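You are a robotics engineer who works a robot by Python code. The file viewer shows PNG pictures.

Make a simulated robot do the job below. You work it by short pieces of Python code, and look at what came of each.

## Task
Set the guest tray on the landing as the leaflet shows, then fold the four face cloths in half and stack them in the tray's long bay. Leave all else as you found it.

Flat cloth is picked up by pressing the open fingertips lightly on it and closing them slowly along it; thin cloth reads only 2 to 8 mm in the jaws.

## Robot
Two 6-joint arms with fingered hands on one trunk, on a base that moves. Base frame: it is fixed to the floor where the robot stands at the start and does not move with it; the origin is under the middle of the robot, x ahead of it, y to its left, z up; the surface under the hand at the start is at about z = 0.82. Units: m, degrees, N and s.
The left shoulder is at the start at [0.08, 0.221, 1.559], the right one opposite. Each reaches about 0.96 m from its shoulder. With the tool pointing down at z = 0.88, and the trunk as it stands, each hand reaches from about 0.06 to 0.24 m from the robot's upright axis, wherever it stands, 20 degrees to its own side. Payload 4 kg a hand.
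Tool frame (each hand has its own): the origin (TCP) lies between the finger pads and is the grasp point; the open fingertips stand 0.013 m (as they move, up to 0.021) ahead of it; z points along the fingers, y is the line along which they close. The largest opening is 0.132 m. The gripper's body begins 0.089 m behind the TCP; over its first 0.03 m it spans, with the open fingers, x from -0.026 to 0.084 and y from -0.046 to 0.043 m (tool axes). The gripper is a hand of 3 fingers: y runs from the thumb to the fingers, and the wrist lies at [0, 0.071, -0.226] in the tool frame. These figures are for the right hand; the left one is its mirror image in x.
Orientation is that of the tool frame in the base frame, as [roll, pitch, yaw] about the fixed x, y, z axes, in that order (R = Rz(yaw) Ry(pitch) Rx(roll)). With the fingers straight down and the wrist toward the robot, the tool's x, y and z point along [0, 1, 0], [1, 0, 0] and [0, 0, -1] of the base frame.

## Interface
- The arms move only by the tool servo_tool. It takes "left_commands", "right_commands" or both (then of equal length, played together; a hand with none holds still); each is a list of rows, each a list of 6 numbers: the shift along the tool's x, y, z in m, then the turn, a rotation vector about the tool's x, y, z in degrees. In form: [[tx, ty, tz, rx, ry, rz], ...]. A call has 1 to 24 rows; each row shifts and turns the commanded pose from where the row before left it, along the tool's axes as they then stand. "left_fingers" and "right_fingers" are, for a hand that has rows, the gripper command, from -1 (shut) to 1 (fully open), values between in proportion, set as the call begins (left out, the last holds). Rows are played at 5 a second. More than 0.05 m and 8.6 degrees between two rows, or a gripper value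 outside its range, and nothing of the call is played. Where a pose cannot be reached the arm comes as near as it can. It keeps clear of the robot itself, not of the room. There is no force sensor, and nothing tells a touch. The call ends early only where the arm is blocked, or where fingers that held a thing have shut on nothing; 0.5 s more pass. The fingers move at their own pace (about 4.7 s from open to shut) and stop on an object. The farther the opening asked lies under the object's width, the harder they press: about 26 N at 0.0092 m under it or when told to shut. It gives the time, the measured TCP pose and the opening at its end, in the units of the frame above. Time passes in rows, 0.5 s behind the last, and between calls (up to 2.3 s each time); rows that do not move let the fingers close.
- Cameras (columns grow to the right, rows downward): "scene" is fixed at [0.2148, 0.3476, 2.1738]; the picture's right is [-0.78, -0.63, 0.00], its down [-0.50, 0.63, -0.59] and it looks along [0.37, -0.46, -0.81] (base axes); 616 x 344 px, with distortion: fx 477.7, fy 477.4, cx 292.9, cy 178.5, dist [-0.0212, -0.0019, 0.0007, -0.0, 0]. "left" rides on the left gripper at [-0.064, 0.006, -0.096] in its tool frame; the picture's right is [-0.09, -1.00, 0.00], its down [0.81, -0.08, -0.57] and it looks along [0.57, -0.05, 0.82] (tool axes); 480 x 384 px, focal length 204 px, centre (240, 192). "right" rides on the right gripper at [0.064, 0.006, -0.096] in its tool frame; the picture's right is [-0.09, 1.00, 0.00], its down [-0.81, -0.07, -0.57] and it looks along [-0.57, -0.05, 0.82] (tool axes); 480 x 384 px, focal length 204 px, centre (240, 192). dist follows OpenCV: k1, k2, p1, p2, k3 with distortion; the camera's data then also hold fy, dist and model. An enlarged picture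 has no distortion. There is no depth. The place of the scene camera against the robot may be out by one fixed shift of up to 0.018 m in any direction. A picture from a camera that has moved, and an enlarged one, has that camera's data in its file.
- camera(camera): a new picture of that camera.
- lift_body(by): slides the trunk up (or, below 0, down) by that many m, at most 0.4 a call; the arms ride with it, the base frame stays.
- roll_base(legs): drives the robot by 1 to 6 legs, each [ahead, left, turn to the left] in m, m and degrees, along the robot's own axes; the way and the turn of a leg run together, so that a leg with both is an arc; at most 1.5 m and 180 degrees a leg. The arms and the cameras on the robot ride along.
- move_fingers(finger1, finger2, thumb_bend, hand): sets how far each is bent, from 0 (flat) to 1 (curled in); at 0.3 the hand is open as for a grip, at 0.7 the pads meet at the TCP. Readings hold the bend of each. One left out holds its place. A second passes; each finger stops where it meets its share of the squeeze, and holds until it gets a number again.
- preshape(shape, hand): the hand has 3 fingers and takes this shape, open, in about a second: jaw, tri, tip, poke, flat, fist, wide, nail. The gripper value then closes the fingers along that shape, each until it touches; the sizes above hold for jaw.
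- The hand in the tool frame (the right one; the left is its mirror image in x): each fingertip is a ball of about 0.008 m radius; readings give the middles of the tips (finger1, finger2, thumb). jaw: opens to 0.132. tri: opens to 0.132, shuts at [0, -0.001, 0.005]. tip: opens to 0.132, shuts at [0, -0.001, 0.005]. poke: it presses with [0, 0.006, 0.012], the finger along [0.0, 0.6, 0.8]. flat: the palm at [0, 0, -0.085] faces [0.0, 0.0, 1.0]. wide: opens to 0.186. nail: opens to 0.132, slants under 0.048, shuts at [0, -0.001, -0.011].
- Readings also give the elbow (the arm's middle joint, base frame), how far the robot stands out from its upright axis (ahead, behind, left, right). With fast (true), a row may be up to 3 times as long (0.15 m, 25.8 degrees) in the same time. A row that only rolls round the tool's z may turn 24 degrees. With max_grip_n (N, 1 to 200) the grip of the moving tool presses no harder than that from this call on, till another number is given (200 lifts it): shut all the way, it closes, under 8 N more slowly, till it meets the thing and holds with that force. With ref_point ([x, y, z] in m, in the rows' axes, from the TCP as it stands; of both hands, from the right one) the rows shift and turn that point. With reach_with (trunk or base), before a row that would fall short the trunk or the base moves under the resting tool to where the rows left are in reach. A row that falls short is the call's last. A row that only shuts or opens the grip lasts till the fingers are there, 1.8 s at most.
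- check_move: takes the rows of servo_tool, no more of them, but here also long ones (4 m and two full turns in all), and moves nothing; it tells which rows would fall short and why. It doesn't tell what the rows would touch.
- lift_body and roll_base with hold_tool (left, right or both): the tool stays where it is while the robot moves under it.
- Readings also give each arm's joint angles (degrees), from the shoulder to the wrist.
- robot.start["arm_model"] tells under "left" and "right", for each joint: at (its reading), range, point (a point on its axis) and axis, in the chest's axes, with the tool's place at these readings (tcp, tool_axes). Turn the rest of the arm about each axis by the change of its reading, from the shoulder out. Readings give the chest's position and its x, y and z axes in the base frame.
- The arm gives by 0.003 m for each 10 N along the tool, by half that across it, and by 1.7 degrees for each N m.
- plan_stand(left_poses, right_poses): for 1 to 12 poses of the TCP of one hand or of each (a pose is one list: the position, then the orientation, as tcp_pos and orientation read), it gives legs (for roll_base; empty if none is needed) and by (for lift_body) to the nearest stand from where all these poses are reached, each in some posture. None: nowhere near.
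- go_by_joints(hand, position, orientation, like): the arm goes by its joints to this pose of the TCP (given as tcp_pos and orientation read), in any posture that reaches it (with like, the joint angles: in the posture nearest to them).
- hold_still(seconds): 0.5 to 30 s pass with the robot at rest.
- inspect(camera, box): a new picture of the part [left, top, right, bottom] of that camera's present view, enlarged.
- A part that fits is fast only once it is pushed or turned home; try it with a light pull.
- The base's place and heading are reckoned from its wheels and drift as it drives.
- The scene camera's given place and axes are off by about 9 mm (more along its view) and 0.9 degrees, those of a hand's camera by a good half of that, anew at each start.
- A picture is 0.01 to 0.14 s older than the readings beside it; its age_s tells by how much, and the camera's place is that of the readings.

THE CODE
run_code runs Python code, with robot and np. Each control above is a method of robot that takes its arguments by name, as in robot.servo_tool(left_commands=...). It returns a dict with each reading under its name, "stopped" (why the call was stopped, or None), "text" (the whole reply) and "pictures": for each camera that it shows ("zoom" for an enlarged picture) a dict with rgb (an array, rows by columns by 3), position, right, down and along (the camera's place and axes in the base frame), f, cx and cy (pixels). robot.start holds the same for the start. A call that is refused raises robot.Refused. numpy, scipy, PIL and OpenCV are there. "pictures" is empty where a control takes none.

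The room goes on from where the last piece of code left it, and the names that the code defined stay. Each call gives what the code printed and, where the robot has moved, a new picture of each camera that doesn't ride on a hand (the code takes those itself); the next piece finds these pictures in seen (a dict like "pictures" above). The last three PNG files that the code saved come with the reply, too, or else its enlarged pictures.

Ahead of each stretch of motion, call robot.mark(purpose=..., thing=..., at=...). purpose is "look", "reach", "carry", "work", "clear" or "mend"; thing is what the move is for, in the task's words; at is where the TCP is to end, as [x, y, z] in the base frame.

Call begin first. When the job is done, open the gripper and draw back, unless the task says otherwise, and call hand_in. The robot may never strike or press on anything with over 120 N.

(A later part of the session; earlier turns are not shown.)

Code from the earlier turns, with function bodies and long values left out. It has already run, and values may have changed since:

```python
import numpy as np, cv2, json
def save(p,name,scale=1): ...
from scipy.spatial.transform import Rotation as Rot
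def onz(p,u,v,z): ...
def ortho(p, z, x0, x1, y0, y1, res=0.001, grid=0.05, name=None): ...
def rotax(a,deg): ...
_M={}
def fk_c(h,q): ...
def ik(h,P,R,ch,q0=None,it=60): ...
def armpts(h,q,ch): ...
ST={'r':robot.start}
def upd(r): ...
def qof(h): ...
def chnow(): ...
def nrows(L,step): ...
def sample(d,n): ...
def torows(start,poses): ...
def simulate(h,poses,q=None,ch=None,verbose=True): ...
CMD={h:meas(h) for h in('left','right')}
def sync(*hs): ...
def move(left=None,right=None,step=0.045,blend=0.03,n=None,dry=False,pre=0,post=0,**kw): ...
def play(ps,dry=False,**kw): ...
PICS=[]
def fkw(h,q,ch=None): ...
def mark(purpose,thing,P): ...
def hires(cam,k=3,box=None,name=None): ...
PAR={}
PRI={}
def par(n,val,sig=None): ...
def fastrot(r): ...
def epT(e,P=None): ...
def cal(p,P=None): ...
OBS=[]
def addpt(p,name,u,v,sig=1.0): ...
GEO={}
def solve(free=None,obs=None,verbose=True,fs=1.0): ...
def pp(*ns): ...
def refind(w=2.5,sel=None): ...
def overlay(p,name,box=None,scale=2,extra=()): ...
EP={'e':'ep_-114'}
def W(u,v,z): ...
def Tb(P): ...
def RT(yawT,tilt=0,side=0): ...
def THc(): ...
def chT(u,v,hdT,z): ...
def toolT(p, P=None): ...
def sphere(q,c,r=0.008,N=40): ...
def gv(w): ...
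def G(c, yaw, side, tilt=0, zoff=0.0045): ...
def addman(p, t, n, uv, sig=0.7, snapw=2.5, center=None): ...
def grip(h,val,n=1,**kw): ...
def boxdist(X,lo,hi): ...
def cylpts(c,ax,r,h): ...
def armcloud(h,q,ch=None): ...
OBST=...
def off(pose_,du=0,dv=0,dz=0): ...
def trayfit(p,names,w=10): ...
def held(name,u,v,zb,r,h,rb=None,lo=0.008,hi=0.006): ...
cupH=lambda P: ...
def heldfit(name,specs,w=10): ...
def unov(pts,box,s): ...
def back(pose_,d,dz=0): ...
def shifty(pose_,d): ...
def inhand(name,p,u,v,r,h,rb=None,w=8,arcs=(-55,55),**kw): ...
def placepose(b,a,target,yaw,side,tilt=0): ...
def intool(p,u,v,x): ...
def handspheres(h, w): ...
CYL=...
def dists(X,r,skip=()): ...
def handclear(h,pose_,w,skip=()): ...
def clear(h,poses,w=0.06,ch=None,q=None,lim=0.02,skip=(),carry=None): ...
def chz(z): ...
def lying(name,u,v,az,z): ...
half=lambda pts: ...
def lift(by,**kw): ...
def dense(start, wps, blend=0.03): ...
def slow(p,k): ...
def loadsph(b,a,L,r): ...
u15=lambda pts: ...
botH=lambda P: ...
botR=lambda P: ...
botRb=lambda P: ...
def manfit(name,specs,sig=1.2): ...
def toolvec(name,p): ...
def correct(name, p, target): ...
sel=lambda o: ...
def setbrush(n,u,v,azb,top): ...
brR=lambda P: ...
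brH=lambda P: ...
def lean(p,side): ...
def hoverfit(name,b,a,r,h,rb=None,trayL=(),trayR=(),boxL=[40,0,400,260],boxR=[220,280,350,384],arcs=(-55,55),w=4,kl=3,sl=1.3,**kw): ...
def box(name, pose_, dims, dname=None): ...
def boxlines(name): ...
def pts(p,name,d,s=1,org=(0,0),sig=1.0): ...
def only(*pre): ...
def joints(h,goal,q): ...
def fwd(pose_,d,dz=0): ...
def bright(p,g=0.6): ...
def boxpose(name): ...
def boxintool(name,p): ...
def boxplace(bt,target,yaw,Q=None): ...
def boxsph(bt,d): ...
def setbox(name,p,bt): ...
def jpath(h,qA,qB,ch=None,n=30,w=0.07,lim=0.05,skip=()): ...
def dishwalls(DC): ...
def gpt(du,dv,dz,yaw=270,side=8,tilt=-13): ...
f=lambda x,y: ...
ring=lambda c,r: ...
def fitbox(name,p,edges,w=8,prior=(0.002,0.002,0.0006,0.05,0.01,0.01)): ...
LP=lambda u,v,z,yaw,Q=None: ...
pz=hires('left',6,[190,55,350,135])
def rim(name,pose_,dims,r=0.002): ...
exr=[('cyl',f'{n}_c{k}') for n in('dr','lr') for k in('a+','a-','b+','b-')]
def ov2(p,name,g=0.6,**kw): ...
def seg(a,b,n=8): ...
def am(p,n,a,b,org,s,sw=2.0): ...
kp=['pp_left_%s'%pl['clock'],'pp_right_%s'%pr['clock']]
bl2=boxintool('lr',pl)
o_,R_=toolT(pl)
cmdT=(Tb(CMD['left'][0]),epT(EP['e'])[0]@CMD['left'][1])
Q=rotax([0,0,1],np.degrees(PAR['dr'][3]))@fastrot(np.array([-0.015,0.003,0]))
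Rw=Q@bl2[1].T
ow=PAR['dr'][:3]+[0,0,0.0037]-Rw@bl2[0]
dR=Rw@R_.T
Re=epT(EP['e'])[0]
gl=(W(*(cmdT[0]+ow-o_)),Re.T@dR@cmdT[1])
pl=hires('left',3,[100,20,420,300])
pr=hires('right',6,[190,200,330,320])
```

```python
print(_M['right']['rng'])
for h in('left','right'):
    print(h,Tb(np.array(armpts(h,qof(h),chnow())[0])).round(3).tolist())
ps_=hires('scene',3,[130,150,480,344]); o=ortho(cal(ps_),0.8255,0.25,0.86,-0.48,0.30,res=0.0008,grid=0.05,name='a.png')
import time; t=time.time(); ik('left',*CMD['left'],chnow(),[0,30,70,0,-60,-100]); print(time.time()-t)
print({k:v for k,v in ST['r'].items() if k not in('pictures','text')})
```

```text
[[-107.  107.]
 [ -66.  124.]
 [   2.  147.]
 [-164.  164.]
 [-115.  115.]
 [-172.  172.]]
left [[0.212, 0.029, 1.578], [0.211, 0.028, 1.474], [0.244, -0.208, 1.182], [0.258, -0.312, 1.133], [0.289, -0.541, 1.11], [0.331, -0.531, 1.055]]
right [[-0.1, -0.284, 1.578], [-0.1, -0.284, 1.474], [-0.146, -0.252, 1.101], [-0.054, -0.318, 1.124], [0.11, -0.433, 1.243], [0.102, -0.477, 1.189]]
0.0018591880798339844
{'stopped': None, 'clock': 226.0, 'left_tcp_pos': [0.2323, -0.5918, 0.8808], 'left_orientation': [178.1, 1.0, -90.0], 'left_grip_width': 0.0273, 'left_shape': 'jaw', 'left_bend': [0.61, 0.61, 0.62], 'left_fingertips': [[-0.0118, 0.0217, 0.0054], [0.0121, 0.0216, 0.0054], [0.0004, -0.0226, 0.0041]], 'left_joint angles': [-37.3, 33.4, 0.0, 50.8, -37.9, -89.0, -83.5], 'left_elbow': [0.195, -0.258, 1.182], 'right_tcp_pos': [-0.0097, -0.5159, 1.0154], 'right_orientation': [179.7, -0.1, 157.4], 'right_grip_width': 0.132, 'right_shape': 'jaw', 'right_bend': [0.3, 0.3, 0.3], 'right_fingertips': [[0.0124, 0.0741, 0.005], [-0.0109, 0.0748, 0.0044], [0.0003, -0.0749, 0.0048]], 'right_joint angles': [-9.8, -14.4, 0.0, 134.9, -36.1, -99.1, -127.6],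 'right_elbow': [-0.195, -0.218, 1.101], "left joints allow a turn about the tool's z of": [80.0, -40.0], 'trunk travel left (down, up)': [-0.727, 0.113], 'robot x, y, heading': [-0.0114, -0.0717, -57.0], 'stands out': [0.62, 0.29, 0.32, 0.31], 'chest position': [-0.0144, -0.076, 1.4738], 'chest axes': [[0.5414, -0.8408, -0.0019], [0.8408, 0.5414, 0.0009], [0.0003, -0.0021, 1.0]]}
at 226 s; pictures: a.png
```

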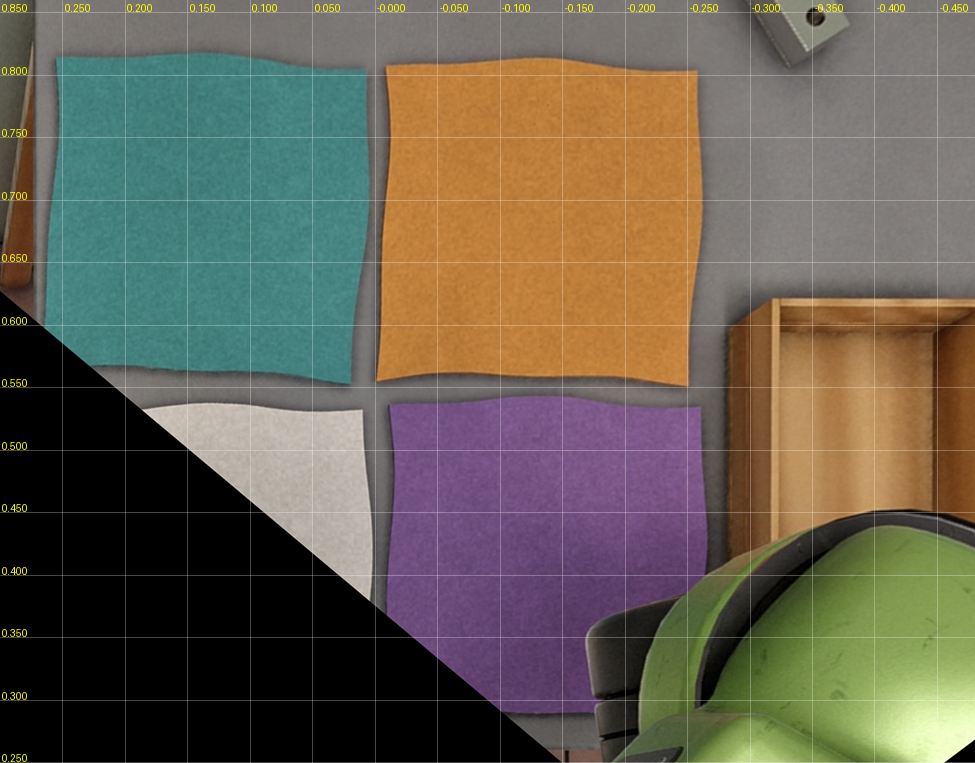

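```python
def capsules(h,q,ch):
    c,Rc=ch; p,R,pts,axs=fk_c(h,q); pts=pts@Rc.T+c; axs=axs@Rc.T; p=Rc@p+c; R=Rc@R; s=1 if h=='right' else -1
    T=lambda *a:p+R@np.array(a)
    return {'up':(pts[1],pts[2],0.058),'elb':(pts[2]-0.02*axs[2],pts[2]+0.02*axs[2],0.062),'fore':(pts[2],pts[4],0.046),'drum':(pts[4]-0.03*axs[4],pts[4]+0.03*axs[4],0.046),
            'fl':(pts[4],T(0,0.005,-0.13),0.045),'palm':(T(0,-0.025,-0.11),T(0,0.025,-0.11),0.034),'cam':(T(s*0.03,0.006,-0.11),T(s*0.068,0.006,-0.104),0.018),'fing':(T(0,0,-0.08),T(0,0,-0.01),0.03)}
def segd(a,b,c,d):
    u=b-a;v=d-c;w=a-c;A=u@u;B=u@v;C=v@v;D=u@w;E=v@w;den=A*C-B*B
    s=np.clip((B*E-C*D)/den,0,1) if den>1e-12 else 0.; t=(B*s+E)/C
    if t<0: t=0.; s=np.clip(-D/A,0,1)
    elif t>1: t=1.; s=np.clip((B-D)/A,0,1)
    return np.linalg.norm(w+s*u-t*v)
def armarm(ql,qr,ch):
    L,R_=capsules('left',ql,ch),capsules('right',qr,ch)
    return min((segd(a[0],a[1],b[0],b[1])-a[2]-b[2],k,m) for k,a in L.items() for m,b in R_.items())
def ikbest(h,pose_,ch,yaw,hd):
    # unflipped wrist solution, seeded from the arm's azimuth
    c,Rc=ch; sh=Rc@_M[h]['pt'][1]+c; w=pose_[0]+pose_[1]@np.array([0,0.0707,-0.2256]); d=Rc.T@(w-sh); az=np.degrees(np.arctan2(d[1],d[0]))
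    rel=(yaw-hd-az+180)%360-180; s=1 if h=='left' else -1
    return ik(h,pose_[0],pose_[1],ch,[s*az,25,80,0,-75,s*np.clip(rel,-165,165)],40)
def margin(h,q):
    r=_M[h]['rng']; m=np.minimum(q-r[:,0],r[:,1]-q); m[2]=min(q[2]-15,r[2,1]-q[2]); return m.min()
CL={'purple':(0.413,-0.135),'orange':(0.683,-0.131),'white':(0.408,0.133),'teal':(0.688,0.137)}
def leanv(yaw,a): return a if yaw==90 else -a   # lean a degrees toward +v
print(Tb(G((0.5,0,0.83),90,0,leanv(90,20))[1]@np.array([0,0,-1.])),Tb(G((0.5,0,0.83),270,0,leanv(270,20))[1]@np.array([0,0,-1.])))
ch_=chT(0.04,-0.05,-10,1.40)
for yl,yr in((90,270),(90,90),(270,270),(270,90)):
    print(yl,yr)
    for n,(u,v) in list(CL.items())+[('bay',(0.448,-0.407))]:
        a=20 if n=='bay' else 0; z=0.86 if n=='bay' else 0.833
        ql,el=ikbest('left',G((u+0.085,v,z),yl,0,leanv(yl,a)),ch_,yl,-10); qr,er=ikbest('right',G((u-0.085,v,z),yr,0,leanv(yr,a)),ch_,yr,-10)
        d=armarm(ql,qr,ch_); print('  ',n,ql.round(0),round(el,3),qr.round(0),round(er,3),round(d[0],3),d[1:])
```

```text
[-0.00154196  0.3431664   0.93969262] [-0.00154196  0.3431664   0.93969262]
90 270
   purple [-23.   4.  98.  33. -80. 123.] 0.0 [-27. -19. 120.  38. -88. 110.] 0.0 0.043 ('fl', 'cam')
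   orange [ -9.  62.   2.  45. -57.  86.] 0.009 [-19.  23.  73.  40. -88. 100.] 0.0 0.041 ('fl', 'cam')
   white [  19.   -6.  109.   41. -105.   92.] 0.0 [-65.   6.  95.  24. -69. 143.] 0.0 -0.009 ('fore', 'fl')
   teal [ 15.  44.  37.  40. -86.  80.] 0.0 [-44.  48.  30.  39. -59. 109.] 0.0 0.017 ('fore', 'drum')
   bay [-38.  29.  60.  50. -50. 118.] 0.0 [  12.  -11.  120.   21. -115.   76.] 0.001 0.042 ('fl', 'cam')
90 90
   purple [-23.   4.  98.  33. -80. 123.] 0.0 [ -52.   -8.  111.  -36. -115.  -64.] 0.068 -0.012 ('fore', 'drum')
   orange [ -9.  62.   2.  45. -57.  86.] 0.009 [ -33.   30.   61.  -38. -106.  -72.] 0.0 0.007 ('fore', 'drum')
   white [  19.   -6.  109.   41. -105.   92.] 0.0 [ -74.   26.   68.  -21. -115.  -35.] 0.086 -0.076 ('fore', 'fl')
   teal [ 15.  44.  37.  40. -86.  80.] 0.0 [-53.  64.   2. -26. -94. -41.] 0.072 -0.052 ('fore', 'drum')
   bay [-38.  29.  60.  50. -50. 118.] 0.0 [-14. -15. 115. -61. -99. -97.] 0.0 0.028 ('fore', 'drum')
270 270
   purple [ -37.   18.   80.  -32. -115.  -56.] 0.058 [-27. -19. 120.  38. -88. 110.] 0.0 0.018 ('cam', 'cam')
   orange [-20.  63.   2. -32. -87. -52.] 0.064 [-19.  23.  73.  40. -88. 100.] 0.0 -0.007 ('cam', 'fl')
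   white [  -5.   -5.  108.  -41. -110.  -87.] 0.0 [-65.   6.  95.  24. -69. 143.] 0.0 -0.065 ('fore', 'fl')
   teal [  2.  45.  34. -40. -87. -77.] 0.0 [-44.  48.  30.  39. -59. 109.] 0.0 -0.057 ('fore', 'drum')
   bay [-46.  62.   7. -11. -86. -32.] 0.01 [  12.  -11.  120.   21. -115.   76.] 0.001 -0.006 ('cam', 'cam')
270 90
   purple [ -37.   18.   80.  -32. -115.  -56.] 0.058 [ -52.   -8.  111.  -36. -115.  -64.] 0.068 -0.071 ('fore', 'drum')
   orange [-20.  63.   2. -32. -87. -52.] 0.064 [ -33.   30.   61.  -38. -106.  -72.] 0.0 -0.011 ('cam', 'fl')
   white [  -5.   -5.  108.  -41. -110.  -87.] 0.0 [ -74.   26.   68.  -21. -115.  -35.] 0.086 -0.057 ('fore', 'fore')
   teal [  2.  45.  34. -40. -87. -77.] 0.0 [-53.  64.   2. -26. -94. -41.] 0.072 -0.087 ('fore', 'fore')
   bay [-46.  62.   7. -11. -86. -32.] 0.01 [-14. -15. 115. -61. -99. -97.] 0.0 0.037 ('cam', 'fl')
at 226 s; pictures: none, as the robot has not moved
```

```python
import itertools
def pair(u,v,z,a=0,sep=0.085,sl=0,sr=0): return G((u+sep,v,z),90,sl,a),G((u-sep,v,z),270,sr,-a)
def score(pp_,ch_,hd):
    ql,el=ikbest('left',pp_[0],ch_,90,hd); qr,er=ikbest('right',pp_[1],ch_,270,hd)
    if max(el,er)>0.001: return -max(el,er),ql,qr
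    m=min(margin('left',ql),margin('right',qr),qr[1]+22,ql[1]+22)
    return min(armarm(ql,qr,ch_)[0],m/300),ql,qr
keys=list(CL)+['bay','up']
PPs={n:pair(*CL[n],0.833) for n in CL}; PPs['bay']=pair(0.448,-0.407,0.865,18); PPs['up']=pair(0.448,-0.27,0.96,5)
res={}; t=time.time()
for st in itertools.product((-0.04,0.0,0.04,0.07),(-0.2,-0.13,-0.06,0.0,0.06,0.13),(-24,-12,0,12),(1.32,1.38,1.44)):
    ch_=chT(*st); res[st]=[score(PPs[k],ch_,st[2])[0] for k in keys]
print(time.time()-t,keys)
def top(ix,n=6):
    for st in sorted(res,key=lambda s:-min(res[s][i] for i in ix))[:n]: print('  ',st,np.round(res[st],3))
print('all'); top(range(6)); print('purple orange bay'); top([0,1,4,5]); print('white teal'); top([2,3]); print('p o t bay'); top([0,1,3,4,5])
```

```text
11.21535062789917 ['purple', 'orange', 'white', 'teal', 'bay', 'up']
all
   (0.07, -0.06, -12, 1.44) [ 0.001  0.04  -0.008 -0.001  0.016 -0.005]
   (0.07, -0.13, -12, 1.38) [ 0.021  0.043 -0.018 -0.014  0.003 -0.012]
   (0.04, -0.06, -12, 1.44) [ 0.016 -0.021 -0.004 -0.025  0.017 -0.006]
   (0.07, -0.13, 0, 1.44) [-0.005 -0.024 -0.029 -0.025 -0.011 -0.002]
   (0.07, -0.2, 0, 1.38) [ 0.023  0.043 -0.03  -0.02  -0.009  0.012]
   (0.07, -0.13, 12, 1.38) [-0.031 -0.032 -0.03  -0.033 -0.003 -0.03 ]
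purple orange bay
   (0.04, -0.2, -12, 1.44) [ 0.043  0.043 -0.081 -0.104  0.028  0.042]
   (0.07, -0.13, -24, 1.44) [ 0.023  0.043 -0.081 -0.076  0.034  0.021]
   (0.04, -0.13, -24, 1.44) [ 0.038  0.043 -0.073 -0.097  0.034  0.02 ]
   (0.07, -0.2, -24, 1.44) [ 0.014  0.036 -0.036 -0.117  0.038  0.041]
   (0.07, -0.2, -12, 1.38) [ 0.037  0.043 -0.057 -0.056  0.019  0.014]
   (0.07, -0.13, -12, 1.44) [ 0.019  0.043 -0.054 -0.042  0.013  0.025]
white teal
   (0.04, 0.13, -12, 1.32) [-0.052 -0.043  0.039  0.043 -0.138 -0.22 ]
   (0.04, 0.13, -24, 1.38) [ 0.003 -0.021  0.036  0.043 -0.053 -0.148]
   (0.0, 0.13, -12, 1.32) [-0.043 -0.074  0.035  0.043 -0.118 -0.197]
   (0.07, 0.06, -12, 1.38) [-0.005 -0.009  0.034  0.043 -0.073 -0.157]
   (0.04, 0.13, -12, 1.38) [-0.004 -0.066  0.034  0.043 -0.072 -0.179]
   (0.04, 0.13, -24, 1.44) [ 0.029 -0.05   0.034  0.043 -0.044 -0.097]
p o t bay
   (0.07, -0.06, -12, 1.44) [ 0.001  0.04  -0.008 -0.001  0.016 -0.005]
   (0.07, -0.13, 0, 1.38) [-0.004  0.043 -0.042  0.002 -0.005 -0.009]
   (0.07, -0.13, -12, 1.38) [ 0.021  0.043 -0.018 -0.014  0.003 -0.012]
   (0.07, -0.2, 0, 1.38) [ 0.023  0.043 -0.03  -0.02  -0.009  0.012]
   (0.07, -0.13, 0, 1.44) [-0.005 -0.024 -0.029 -0.025 -0.011 -0.002]
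   (0.04, -0.06, -12, 1.44) [ 0.016 -0.021 -0.004 -0.025  0.017 -0.006]
at 226 s; pictures: none, as the robot has not moved
```

```python
PPs={n:pair(*CL[n],0.833,sep=0.09) for n in CL}; PPs['bay']=pair(0.448,-0.407,0.86,18,sep=0.09); PPs['up']=pair(0.448,-0.27,0.95,10,sep=0.09)
res2={}; t=time.time(); Z=(1.30,1.35,1.40,1.45,1.50)
for st in itertools.product((0.02,0.045,0.07),(-0.10,-0.07,-0.04,-0.01,0.02,0.05),(-26,-20,-14,-8)):
    M=np.array([[score(PPs[k],chT(*st,z),st[2])[0] for k in keys] for z in Z]); M[:,4]=np.minimum(M[:,4],M[:,5]); res2[st]=(M[:,:5].max(0),np.array(Z)[M[:,:5].argmax(0)])
print(time.time()-t,keys)
for ix in([0,1,2,3,4],[2,3,4]):
  print(ix)
  for st in sorted(res2,key=lambda s:-res2[s][0][ix].min())[:8]: print('  ',st,np.round(res2[st][0],3),res2[st][1])
```

```text
12.017855167388916 ['purple', 'orange', 'white', 'teal', 'bay', 'up']
[0, 1, 2, 3, 4]
   (0.045, -0.01, -20) [0.027 0.053 0.011 0.015 0.018] [1.35 1.4  1.5  1.4  1.5 ]
   (0.045, 0.02, -26) [0.036 0.053 0.017 0.013 0.01 ] [1.5  1.35 1.5  1.35 1.5 ]
   (0.07, -0.01, -20) [0.023 0.053 0.01  0.015 0.017] [1.3  1.35 1.5  1.4  1.5 ]
   (0.07, -0.01, -14) [0.009 0.052 0.022 0.027 0.017] [1.3  1.4  1.5  1.45 1.5 ]
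   (0.07, 0.02, -26) [0.026 0.053 0.014 0.019 0.008] [1.35 1.45 1.5  1.4  1.5 ]
   (0.07, 0.02, -20) [0.015 0.052 0.023 0.027 0.008] [1.3  1.4  1.5  1.45 1.5 ]
   (0.045, -0.04, -14) [0.026 0.052 0.004 0.013 0.027] [1.3  1.35 1.5  1.4  1.5 ]
   (0.07, -0.04, -14) [0.013 0.052 0.002 0.011 0.016] [1.3  1.35 1.5  1.4  1.5 ]
[2, 3, 4]
   (0.07, -0.01, -14) [0.009 0.052 0.022 0.027 0.017] [1.3  1.4  1.5  1.45 1.5 ]
   (0.045, -0.01, -20) [0.027 0.053 0.011 0.015 0.018] [1.35 1.4  1.5  1.4  1.5 ]
   (0.045, 0.02, -26) [0.036 0.053 0.017 0.013 0.01 ] [1.5  1.35 1.5  1.35 1.5 ]
   (0.07, -0.01, -20) [0.023 0.053 0.01  0.015 0.017] [1.3  1.35 1.5  1.4  1.5 ]
   (0.07, 0.02, -26) [0.026 0.053 0.014 0.019 0.008] [1.35 1.45 1.5  1.4  1.5 ]
   (0.07, 0.02, -20) [0.015 0.052 0.023 0.027 0.008] [1.3  1.4  1.5  1.45 1.5 ]
   (0.045, -0.04, -14) [0.026 0.052 0.004 0.013 0.027] [1.3  1.35 1.5  1.4  1.5 ]
   (0.07, -0.04, -8) [-0.001  0.052  0.014  0.033  0.003] [1.3  1.35 1.5  1.45 1.5 ]
at 226 s; pictures: none, as the robot has not moved
```

```python
pr0=hires('right',2,None); save(bright(pr0,0.6),'a.png')
for p in PICS:
    if p['cam']!='scene' and p['clock']<30 and p['rgb'].shape[1]>=480: print(p['id'],p['cam'],p['clock'],p['rgb'].shape,p['odo'],Tb(p['position']).round(2))
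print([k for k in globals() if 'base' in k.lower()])
```

```text
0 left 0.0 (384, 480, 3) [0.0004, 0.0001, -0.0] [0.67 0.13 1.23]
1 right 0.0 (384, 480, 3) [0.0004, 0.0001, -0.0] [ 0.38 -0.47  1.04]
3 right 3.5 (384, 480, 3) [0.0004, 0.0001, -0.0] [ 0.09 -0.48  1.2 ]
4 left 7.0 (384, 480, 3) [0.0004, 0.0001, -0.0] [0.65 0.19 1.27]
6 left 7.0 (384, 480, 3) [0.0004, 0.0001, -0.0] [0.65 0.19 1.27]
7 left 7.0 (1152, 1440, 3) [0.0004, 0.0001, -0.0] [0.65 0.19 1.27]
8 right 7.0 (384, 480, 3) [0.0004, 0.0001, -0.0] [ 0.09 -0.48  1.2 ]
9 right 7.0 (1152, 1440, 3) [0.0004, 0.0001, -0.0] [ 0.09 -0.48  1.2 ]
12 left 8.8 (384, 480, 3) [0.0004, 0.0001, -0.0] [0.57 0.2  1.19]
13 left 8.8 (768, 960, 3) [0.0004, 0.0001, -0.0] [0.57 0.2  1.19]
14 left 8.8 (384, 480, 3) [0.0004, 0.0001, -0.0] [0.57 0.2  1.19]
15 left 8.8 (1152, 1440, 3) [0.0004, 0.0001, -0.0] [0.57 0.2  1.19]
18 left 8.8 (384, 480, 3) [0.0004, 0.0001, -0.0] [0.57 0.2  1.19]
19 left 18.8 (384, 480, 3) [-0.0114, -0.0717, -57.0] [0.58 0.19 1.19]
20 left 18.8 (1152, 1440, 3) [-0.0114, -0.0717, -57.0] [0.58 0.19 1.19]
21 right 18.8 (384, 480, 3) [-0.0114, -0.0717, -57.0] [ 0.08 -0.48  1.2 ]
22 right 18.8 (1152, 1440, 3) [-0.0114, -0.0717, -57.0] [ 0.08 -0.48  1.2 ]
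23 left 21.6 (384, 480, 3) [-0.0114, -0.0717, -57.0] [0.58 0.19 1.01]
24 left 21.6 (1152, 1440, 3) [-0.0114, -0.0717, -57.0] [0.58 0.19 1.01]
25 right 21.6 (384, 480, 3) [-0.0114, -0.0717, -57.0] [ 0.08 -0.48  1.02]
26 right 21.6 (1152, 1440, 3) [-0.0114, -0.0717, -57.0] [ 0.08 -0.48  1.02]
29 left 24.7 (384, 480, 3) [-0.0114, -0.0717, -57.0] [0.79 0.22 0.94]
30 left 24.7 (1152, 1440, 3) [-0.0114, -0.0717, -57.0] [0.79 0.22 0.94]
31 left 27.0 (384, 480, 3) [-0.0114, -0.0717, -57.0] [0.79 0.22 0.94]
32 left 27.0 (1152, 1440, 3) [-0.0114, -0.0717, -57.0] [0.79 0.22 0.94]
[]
at 226 s; pictures: a.png
```

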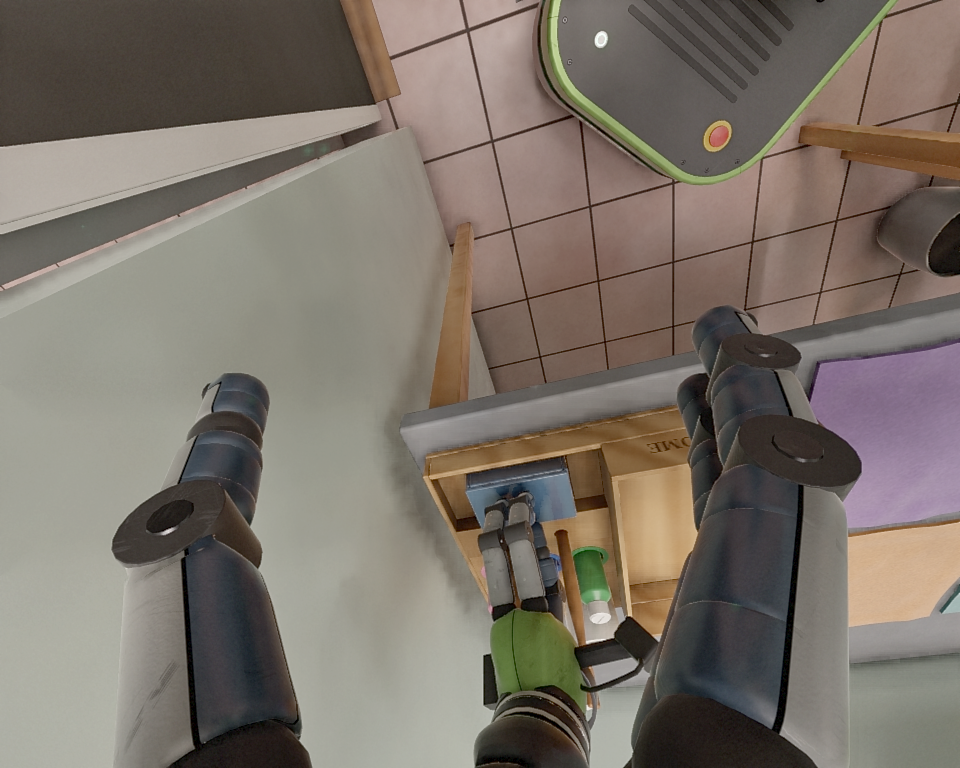

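```python
c=cal(pr0); x,y,h=ST['r']['robot x, y, heading']; b=Tb([x,y,0]); hT=h-THc(); print(b,hT)
P_=[(541,20),(540,60),(560,100),(620,143),(680,181),(705,185),(740,174),(800,115),(880,20)]
for z in(0.15,0.2,0.25,0.3):
    print(z,[(rotax([0,0,1],-hT)@(onz(c,*p,z)-b))[:2].round(3).tolist() for p in P_])
print('legs',onz(c,803,125,0).round(3),onz(c,799,143,0).round(3),onz(c,843,152,0).round(3),onz(c,842,158,0).round(3))
save(bright(PICS[9],0.6),'a.png',0.7); save(bright(PICS[7],0.6),'b.png',0.7); save(bright(PICS[15],0.6),'c.png',0.7)
```

```text
[ 0.00259228 -0.07133656  0.        ] -44.70135955203208
0.15 [[0.161, -0.229], [0.208, -0.199], [0.239, -0.13], [0.237, 0.02], [0.228, 0.179], [0.207, 0.232], [0.155, 0.28], [0.024, 0.298], [-0.138, 0.296]]
0.2 [[0.168, -0.231], [0.213, -0.203], [0.243, -0.138], [0.241, 0.004], [0.232, 0.156], [0.212, 0.206], [0.163, 0.252], [0.039, 0.269], [-0.114, 0.267]]
0.25 [[0.176, -0.234], [0.218, -0.207], [0.246, -0.145], [0.245, -0.011], [0.236, 0.132], [0.218, 0.179], [0.171, 0.223], [0.054, 0.239], [-0.091, 0.237]]
0.3 [[0.184, -0.236], [0.224, -0.21], [0.25, -0.153], [0.248, -0.026], [0.241, 0.109], [0.223, 0.153], [0.179, 0.194], [0.068, 0.209], [-0.068, 0.208]]
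legs [0.283 0.228 0.   ] [0.32  0.226 0.   ] [0.368 0.331 0.   ] [0.381 0.332 0.   ]
at 226 s; pictures: a.png, b.png, c.png
```

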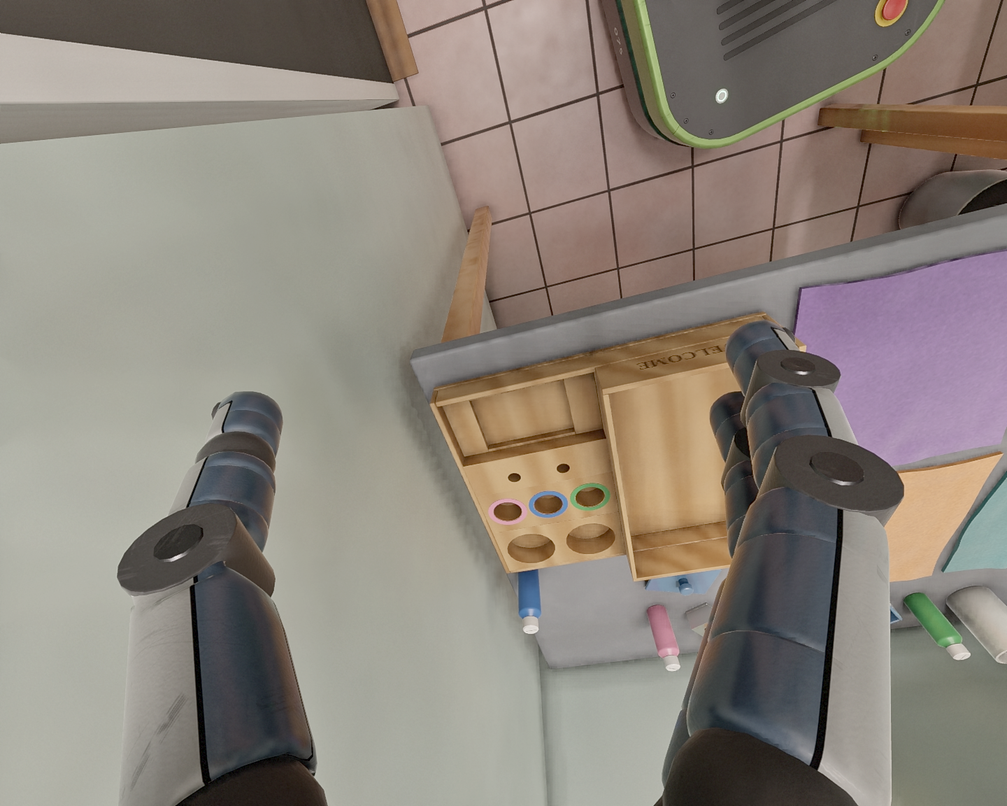

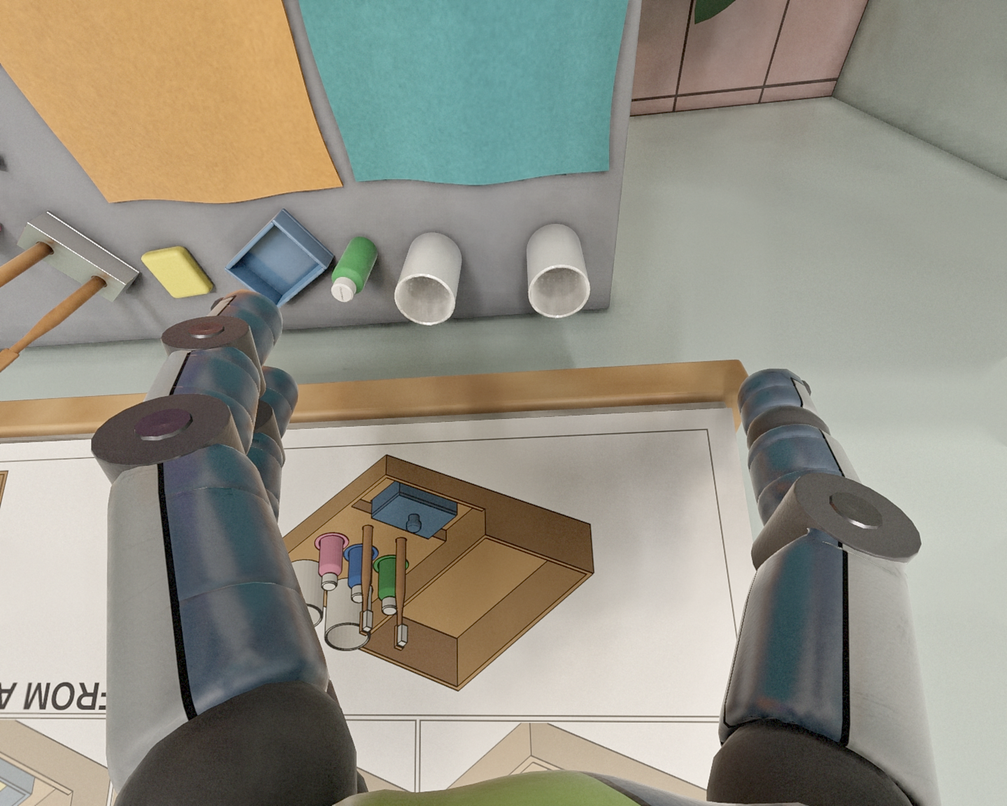

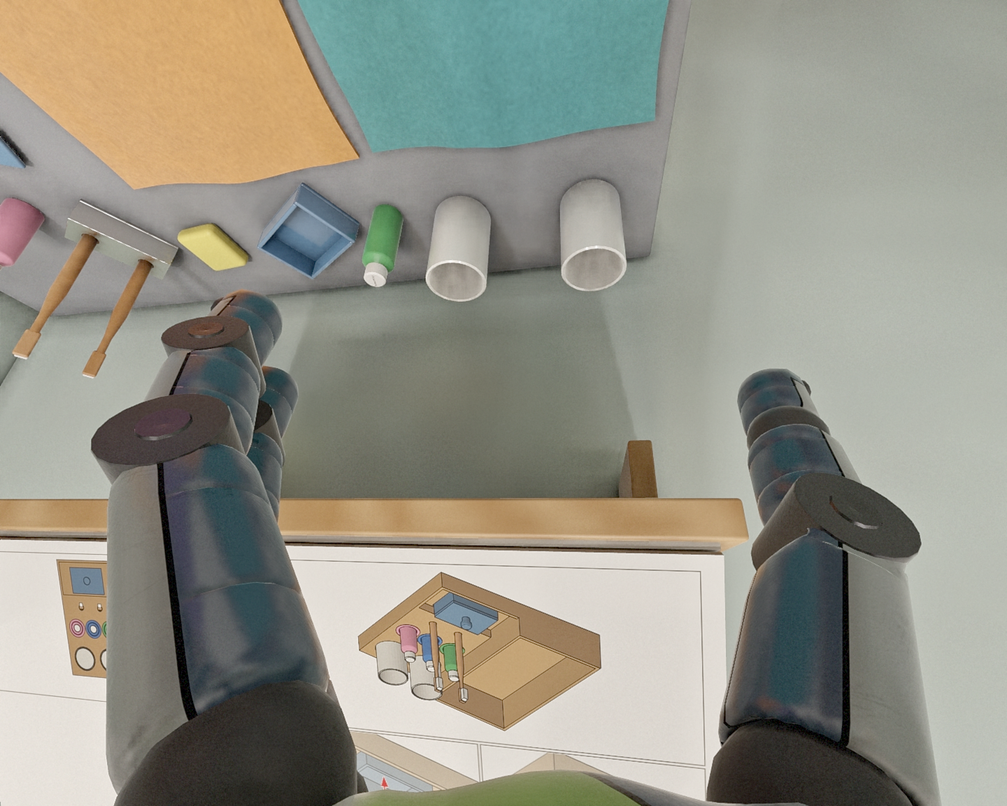

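```python
def jrows(h,qs_,n=4):
    out=[]; q0=qof(h)
    for q in qs_:
        out+= [fkw(h,q0+a*(np.array(q)-q0)) for a in np.linspace(0,1,n+1)[1:]]; q0=np.array(q)
    return out
def chkq(ql,qr):
    vl=[[-20,25,70,-20,-70,-60],[0,25,70,20,-70,40],ql]; vr=[[10,10,100,-20,-70,-60],[10,10,100,20,-70,60],qr]
    a=jrows('left',vl,8); b=jrows('right',vr,8)
    return robot.check_move(left_commands=torows(CMD['left'],a),right_commands=torows(CMD['right'],b))['text'].split('fingertips')[0]
st=(0.055,-0.005,-18)
for k,z in(('purple',1.38),('purple',1.46),('orange',1.40),('white',1.40),('white',1.48),('teal',1.40),('bay',1.48),('up',1.48)):
    s_,ql,qr=score(PPs[k],chT(*st,z),st[2]); d=armarm(ql,qr,chT(*st,z))
    print(k,z,round(s_,3),round(d[0],3),d[1:],ql.round(0),qr.round(0)); print('     ',chkq(ql,qr)[:400])
```

```text
purple 1.38 0.014 0.052 ('fl', 'cam') [-21.   2. 104.  31. -80. 130.] [-26. -18. 123.  40. -97. 105.]
      every row is in reach
left 
purple 1.46 0.013 0.053 ('fl', 'cam') [-21.   1.  91.  33. -68. 123.] [-26. -18. 110.  40. -86.  97.]
      every row is in reach
left 
orange 1.4 0.052 0.052 ('fl', 'cam') [ -5.  45.  34.  40. -67. 101.] [-22.  24.  70.  40. -91.  96.]
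      every row is in reach
left 
white 1.4 0.001 0.001 ('fore', 'fl') [  23.  -12.  115.   41. -103.   95.] [-68.   2. 100.  26. -71. 139.]
      every row is in reach
left 
white 1.48 0.016 0.016 ('fore', 'drum') [ 23. -12. 101.  40. -92.  86.] [-68.   2.  86.  29. -60. 132.]
      every row is in reach
left 
teal 1.4 0.019 0.019 ('fore', 'drum') [ 21.  33.  55.  40. -91.  87.] [-48.  43.  38.  38. -64. 108.]
      every row is in reach
left 
bay 1.48 0.03 0.053 ('fl', 'cam') [-35.  35.  37.  59. -36. 105.] [  11.   -7.  103.   20. -106.   65.]
      every row is in reach
left 
up 1.48 0.006 0.052 ('fl', 'cam') [-27.  16.  86.  36. -67. 131.] [  -7.  -11.  121.   32. -113.   91.]
      every row is in reach
left
at 226 s; pictures: scene
```

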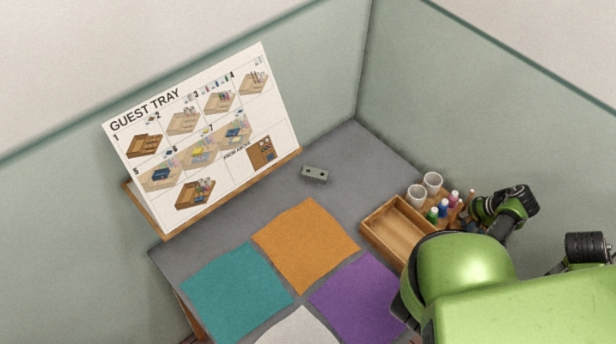

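```python
for v0 in(-0.03,-0.05,-0.07,-0.10,-0.14):
    st=(0.055,v0,-18); z=1.42
    s_,ql,qr=score(PPs['white'],chT(*st,z),st[2]); d=armarm(ql,qr,chT(*st,z))
    print(v0,round(d[0],3),d[1:],ql.round(0),qr.round(0),chkq(ql,qr)[:260])
```

```text
-0.03 -0.005 ('fore', 'fl') [  27.  -12.  111.   40. -103.   89.] [-70.   5.  93.  26. -67. 139.] right hand would fall short: row 24 (row 24: the arm would meet the other arm; short by 0.021 m and 2.0 degrees; another posture of the arm reaches the last pose; with reach_with the robot looks for a place from which the rows are in reach)
left 
-0.05 -0.016 ('fore', 'fl') [  31.  -12.  111.   40. -106.   86.] [-72.   8.  90.  25. -66. 140.] right hand would fall short: row 24 (row 24: the arm would meet the other arm; short by 0.05 m and 4.0 degrees; another posture of the arm reaches the last pose; with reach_with the robot looks for a place from which the rows are in reach)
left 
-0.07 -0.027 ('fore', 'fl') [  35.  -11.  110.   40. -108.   83.] [-73.  10.  87.  24. -65. 141.] right hand would fall short: row 24 (row 24: the arm would meet the other arm; short by 0.067 m and 5.0 degrees; another posture of the arm reaches the last pose; with reach_with the robot looks for a place from which the rows are in reach)
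left 
-0.1 -0.043 ('fore', 'fl') [  40.   -9.  109.   40. -111.   79.] [-75.  14.  82.  23. -63. 143.] right hand would fall short: row 24 (row 24: the arm would meet the other arm; short by 0.099 m and 6.0 degrees; another posture of the arm reaches the last pose; with reach_with the robot looks for a place from which the rows are in reach)
left 
-0.14 -0.063 ('fore', 'fl') [  46.   -7.  106.   39. -115.   74.] [-78.  20.  74.  22. -59. 144.] right hand would fall short: row 23, 24 (row 23: the arm would meet the other arm; short by 0.004 m and 0.0 degrees; another posture of the arm reaches the last pose; with reach_with the robot looks for a place from which the rows are in reach)
left
at 226 s; pictures: scene
```

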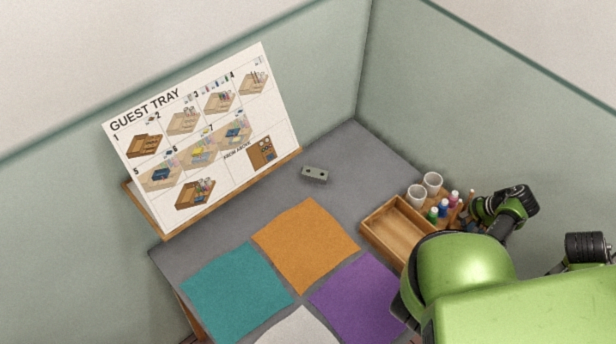

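```python
OBST['lid']=([0.315,-0.576,0.8],[0.381,-0.479,0.864]); CYL['knob']=(0.348,-0.527,0.0095,0.884)
for k in('dN','dF','dL','dR'): OBST.pop(k,None)
ex1=[slow(off(gl,-0.003,0,0.035),1.5),off(gl,-0.022,0.01,0.075),(off(gl,-0.022,0.13,0.10)[0],RT(200,-6,12))]
ds=dense(CMD['left'],ex1,0.03); p1=sample(ds,nrows(ds[0][-1],0.035)); print(len(p1))
clear('left',p1,w=0.04,lim=0.03); qs,_=simulate('left',p1); qL=qs[-1]; qR=qof('right')
S0=np.array([b[0],b[1],hT]); S1=np.array([0.06,0.005,-18])
best={}
for a in np.linspace(0,1,15):
    s_=S0+a*(S1-S0); ch_=chT(*s_,1.474)
    for h,q,w in(('left',qL,0.04),('right',qR,0.132)):
        D={k:dists(X,0) for k,X in armcloud(h,q,ch_).items()}; D['hand']=handclear(h,fkw(h,q,ch_),w)
        for k,d in D.items():
            for n_,x in d.items():
                if x<best.get((h,k,n_),(0.09,))[0]: best[(h,k,n_)]=(round(x,3),round(a,2))
print(best); print(Tb(fkw('left',qL,ch_)[0]),Tb(fkw('right',qR,ch_)[0]))
def legs2(stands):
    x,y,h=ST['r']['robot x, y, heading']; out=[]
    for u,v,hdT in stands:
        p=W(u,v,0); d=rotax([0,0,1],-h)@(p-np.array([x,y,0])); th=np.radians(hdT+THc()-h)
        a=d[:2] if abs(th)<1e-4 else np.linalg.solve(np.array([[np.sin(th),-(1-np.cos(th))],[1-np.cos(th),np.sin(th)]])/th,d[:2])
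        out.append([float(a[0]),float(a[1]),float(np.degrees(th))]); x,y,h=p[0],p[1],hdT+THc()
    return out
print(legs2([S1]), PAR['ep_-114'], [k for k in PAR if k.startswith('ep_')])
for z in(1.38,1.41,1.44,1.47,1.50): print(z,[round(score(PPs[k],chT(*S1,z),-18)[0],3) for k in keys])
```

```text
8
clear left {('hand', 'deck'): (0.023, 0), ('hand', 'trayN'): (0.028, 0), ('hand', 'lid'): (0.013, 0), ('hand', 'brush2'): (0.013, 0), ('hand', 'brush2b'): (0.022, 0), ('hand', 'brush1'): (0.008, 0), ('hand', 'brush1b'): (0.012, 0), ('hand', 'knob'): (0.01, 0)}
left ik err 0.0001 max dq 12 qend [ -37.    5.  108.  -37. -107.  -87.] qmin [ -39.    5.   52.  -39. -107.  -91.] qmax [-37.  34. 108. -37. -90. -84.] elbow zmin 1.10 vmin -0.21 wrist vmin -0.545
{('left', 'hand', 'divider'): (0.084, np.float64(0.0)), ('left', 'hand', 'bayN'): (0.076, np.float64(0.0)), ('right', 'hand', 'wallR'): (0.059, np.float64(0.0)), ('left', 'hand', 'bayL'): (0.073, np.float64(0.43))}
[ 0.50338133 -0.13602544  0.98174476] [ 0.3438426  -0.33475279  1.01795825]
[[0.009394942474553528, 0.09592481813638291, 26.70135955203208]] [-0.00154196  0.00114625  0.01917489] ['ep_0', 'ep_-114']
1.38 [np.float64(0.011), np.float64(0.052), np.float64(0.0), np.float64(0.022), np.float64(-0.044), np.float64(-0.092)]
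1.41 [np.float64(0.009), np.float64(0.052), np.float64(0.01), np.float64(0.022), np.float64(-0.015), np.float64(-0.06)]
1.44 [np.float64(0.009), np.float64(-0.006), np.float64(0.019), np.float64(0.025), np.float64(0.007), np.float64(-0.031)]
1.47 [np.float64(0.01), np.float64(-0.022), np.float64(0.023), np.float64(-0.013), np.float64(0.023), np.float64(-0.004)]
1.5 [np.float64(0.012), np.float64(-0.04), np.float64(0.024), np.float64(-0.029), np.float64(0.012), np.float64(0.012)]
at 226 s; pictures: none, as the robot has not moved
```

```python
r=play({'left':p1})
ps0=hires('scene',3,[130,120,616,344])
mark('reach','face cloth',W(0.50,-0.135,0.84))
r=upd(robot.roll_base(legs=legs2([S1]))); print(r['text'][:600])
```

```text
left T [ 0.3298 -0.3969  0.9813] err mm [-0.2  0.1  0.6] deg 0.19 w 0.0273 q [ -37.    5.  109.  -38. -107.  -87.]
stopped None clock 228.2 chest z 1.4738
clock: 230.5
left_tcp_pos: [0.4596, -0.2408, 0.9812]
left_orientation: [173.9, -11.7, -54.0]
left_grip_width: 0.0273
left_shape: jaw
left_bend: [0.61, 0.61, 0.62]
left_fingertips: [[-0.0118, 0.0217, 0.0054], [0.0119, 0.0218, 0.0053], [0.0004, -0.0226, 0.0041]]
left_joint angles: [-36.9, 5.1, 0.0, 109.0, -37.6, -107.3, -86.9]
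left_elbow: [0.266, 0.073, 1.104]
right_tcp_pos: [0.2636, -0.4032, 1.0156]
right_orientation: [179.8, -0.1, -175.7]
right_grip_width: 0.132
right_shape: jaw
right_bend: [0.3, 0.3, 0.3]
right_fingertips: [[0.0124, 0.0741, 0.005], [-0.0109, 0.0748, 0.0044], [0.0003, -0.0749,
at 230 s; pictures: scene, 1135_zoom.png, 1136_zoom.png, 1137_zoom.png
```

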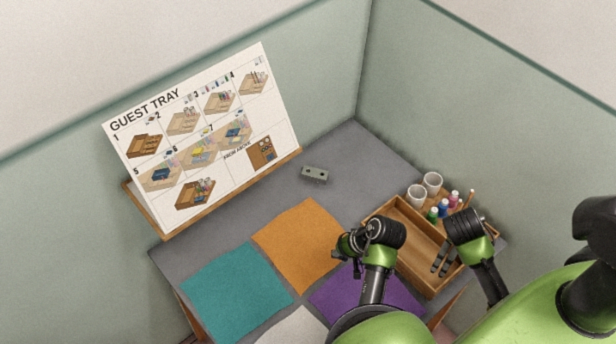

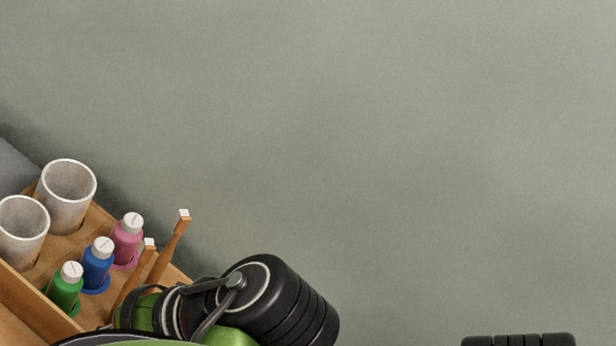

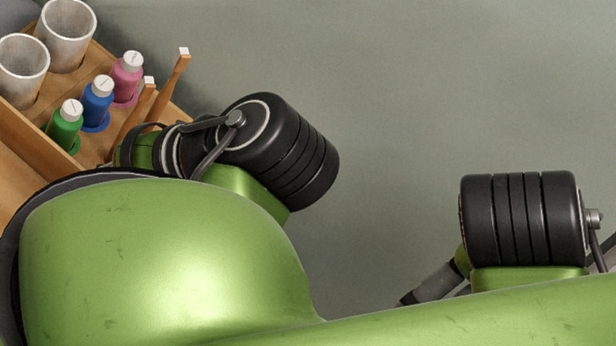

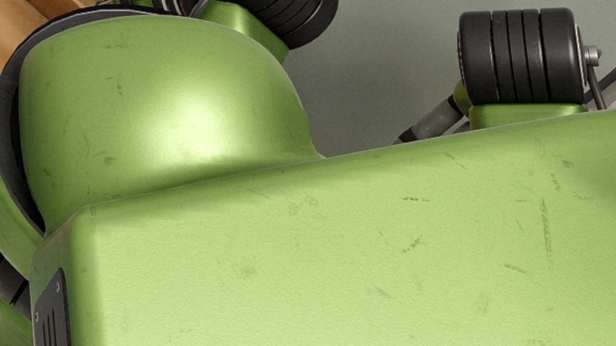

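```python
odo=ST['r']['robot x, y, heading']; print(odo,r['stopped']); e='ep_%d'%round(odo[2]*2); print(e)
par(e,PAR['ep_-114']*0.45,[0.01,0.01,0.02]); EP['e']=e; sync()
pl=hires('left',3); pr=hires('right',3)
print([k for k in GEO if not k.startswith(('dish','lid','soap','lp','lr','dr','rec'))])
print([k for k in PAR if not k.startswith('pp_')])
def boxedges(lo,hi,n=25):
    out=[]
    for z in(hi[2],):
        C=[(lo[0],lo[1]),(hi[0],lo[1]),(hi[0],hi[1]),(lo[0],hi[1])]
        for i in range(4): out.append(np.linspace([*C[i],z],[*C[(i+1)%4],z],n))
    return np.vstack(out)
bay=boxedges((0.305,-0.442,0),(0.591,-0.29,0.893))
ov2(pl,'l.png',scale=0.9,extra=[bay]); ov2(pr,'r.png',scale=0.9,extra=[bay])
```

```text
[0.0536, -0.0114, -30.5] None
ep_-61
['in_green', 'out_green', 'in_blue', 'out_blue', 'in_pink', 'out_pink', 'hole1', 'well1', 'h1', 'hole2', 'well2', 'h2', 'cupA_rim', 'cupA_cyl', 'cupA_bot', 'cupB_rim', 'cupB_cyl', 'cupB_bot', 'botg_cyl', 'gcap', 'botp_cyl', 'pcap', 'botb_cyl', 'bcap', 'cNR', 'cFR', 'bNR', 'bFR', 'bNL', 'bFL', 'hA_cyl', 'hA_rim', 'hA_bot', 'hB_cyl', 'hB_rim', 'hB_bot', 'hB2_cyl', 'hB2_rim', 'hB2_bot', 'lie_cyl', 'lie_b', 'lie_t', 'hP_cyl', 'hP_rim', 'hP_bot', 'hP2_cyl', 'hP2_rim', 'hP2_bot', 'hBl_cyl', 'hBl_rim', 'hBl_bot', 'hG_cyl', 'hG_rim', 'hG_bot', 'brN_ax', 'brN_cyl', 'brF_ax', 'brF_cyl', 'hN_cyl', 'hN_rim', 'hN_bot', 'hF_cyl', 'hF_rim', 'hF_bot']
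['cam_left', 'cam_right', 'cam_scene', 'ep_0', 'ep_-114', 'fl3', 'oFR', 'tFR', 'fl2', 'lt2', 'lt4', 'fl9', 'lf', 'hb1', 'd2', 'oFL', 'lt1', 'd1', 'tFL', 'fl7', 'knob', 'fl1', 'fl8', 'fl6', 'lt3', 'fl10', 'hb2', 'pNR', 'd4', 'fl4', 'd3', 'zt', 'tray', 'trd', 'trr', 'cupA', 'cupB', 'cupd', 'botg', 'botp', 'botb', 'botd', 'box', 'cupb', 'hA', 'hB', 'hB2', 'lie', 'hP', 'hP2', 'hBl', 'hG', 'brr', 'brN', 'brF', 'hN', 'hF', 'dishD', 'rec', 'recD', 'lid', 'lidD', 'soap', 'soapD', 'dish', 'dishD2', 'lp', 'lpD', 'dr', 'drD', 'lr', 'lrD', 'ep_-61']
at 230 s; pictures: l.png, r.png
```

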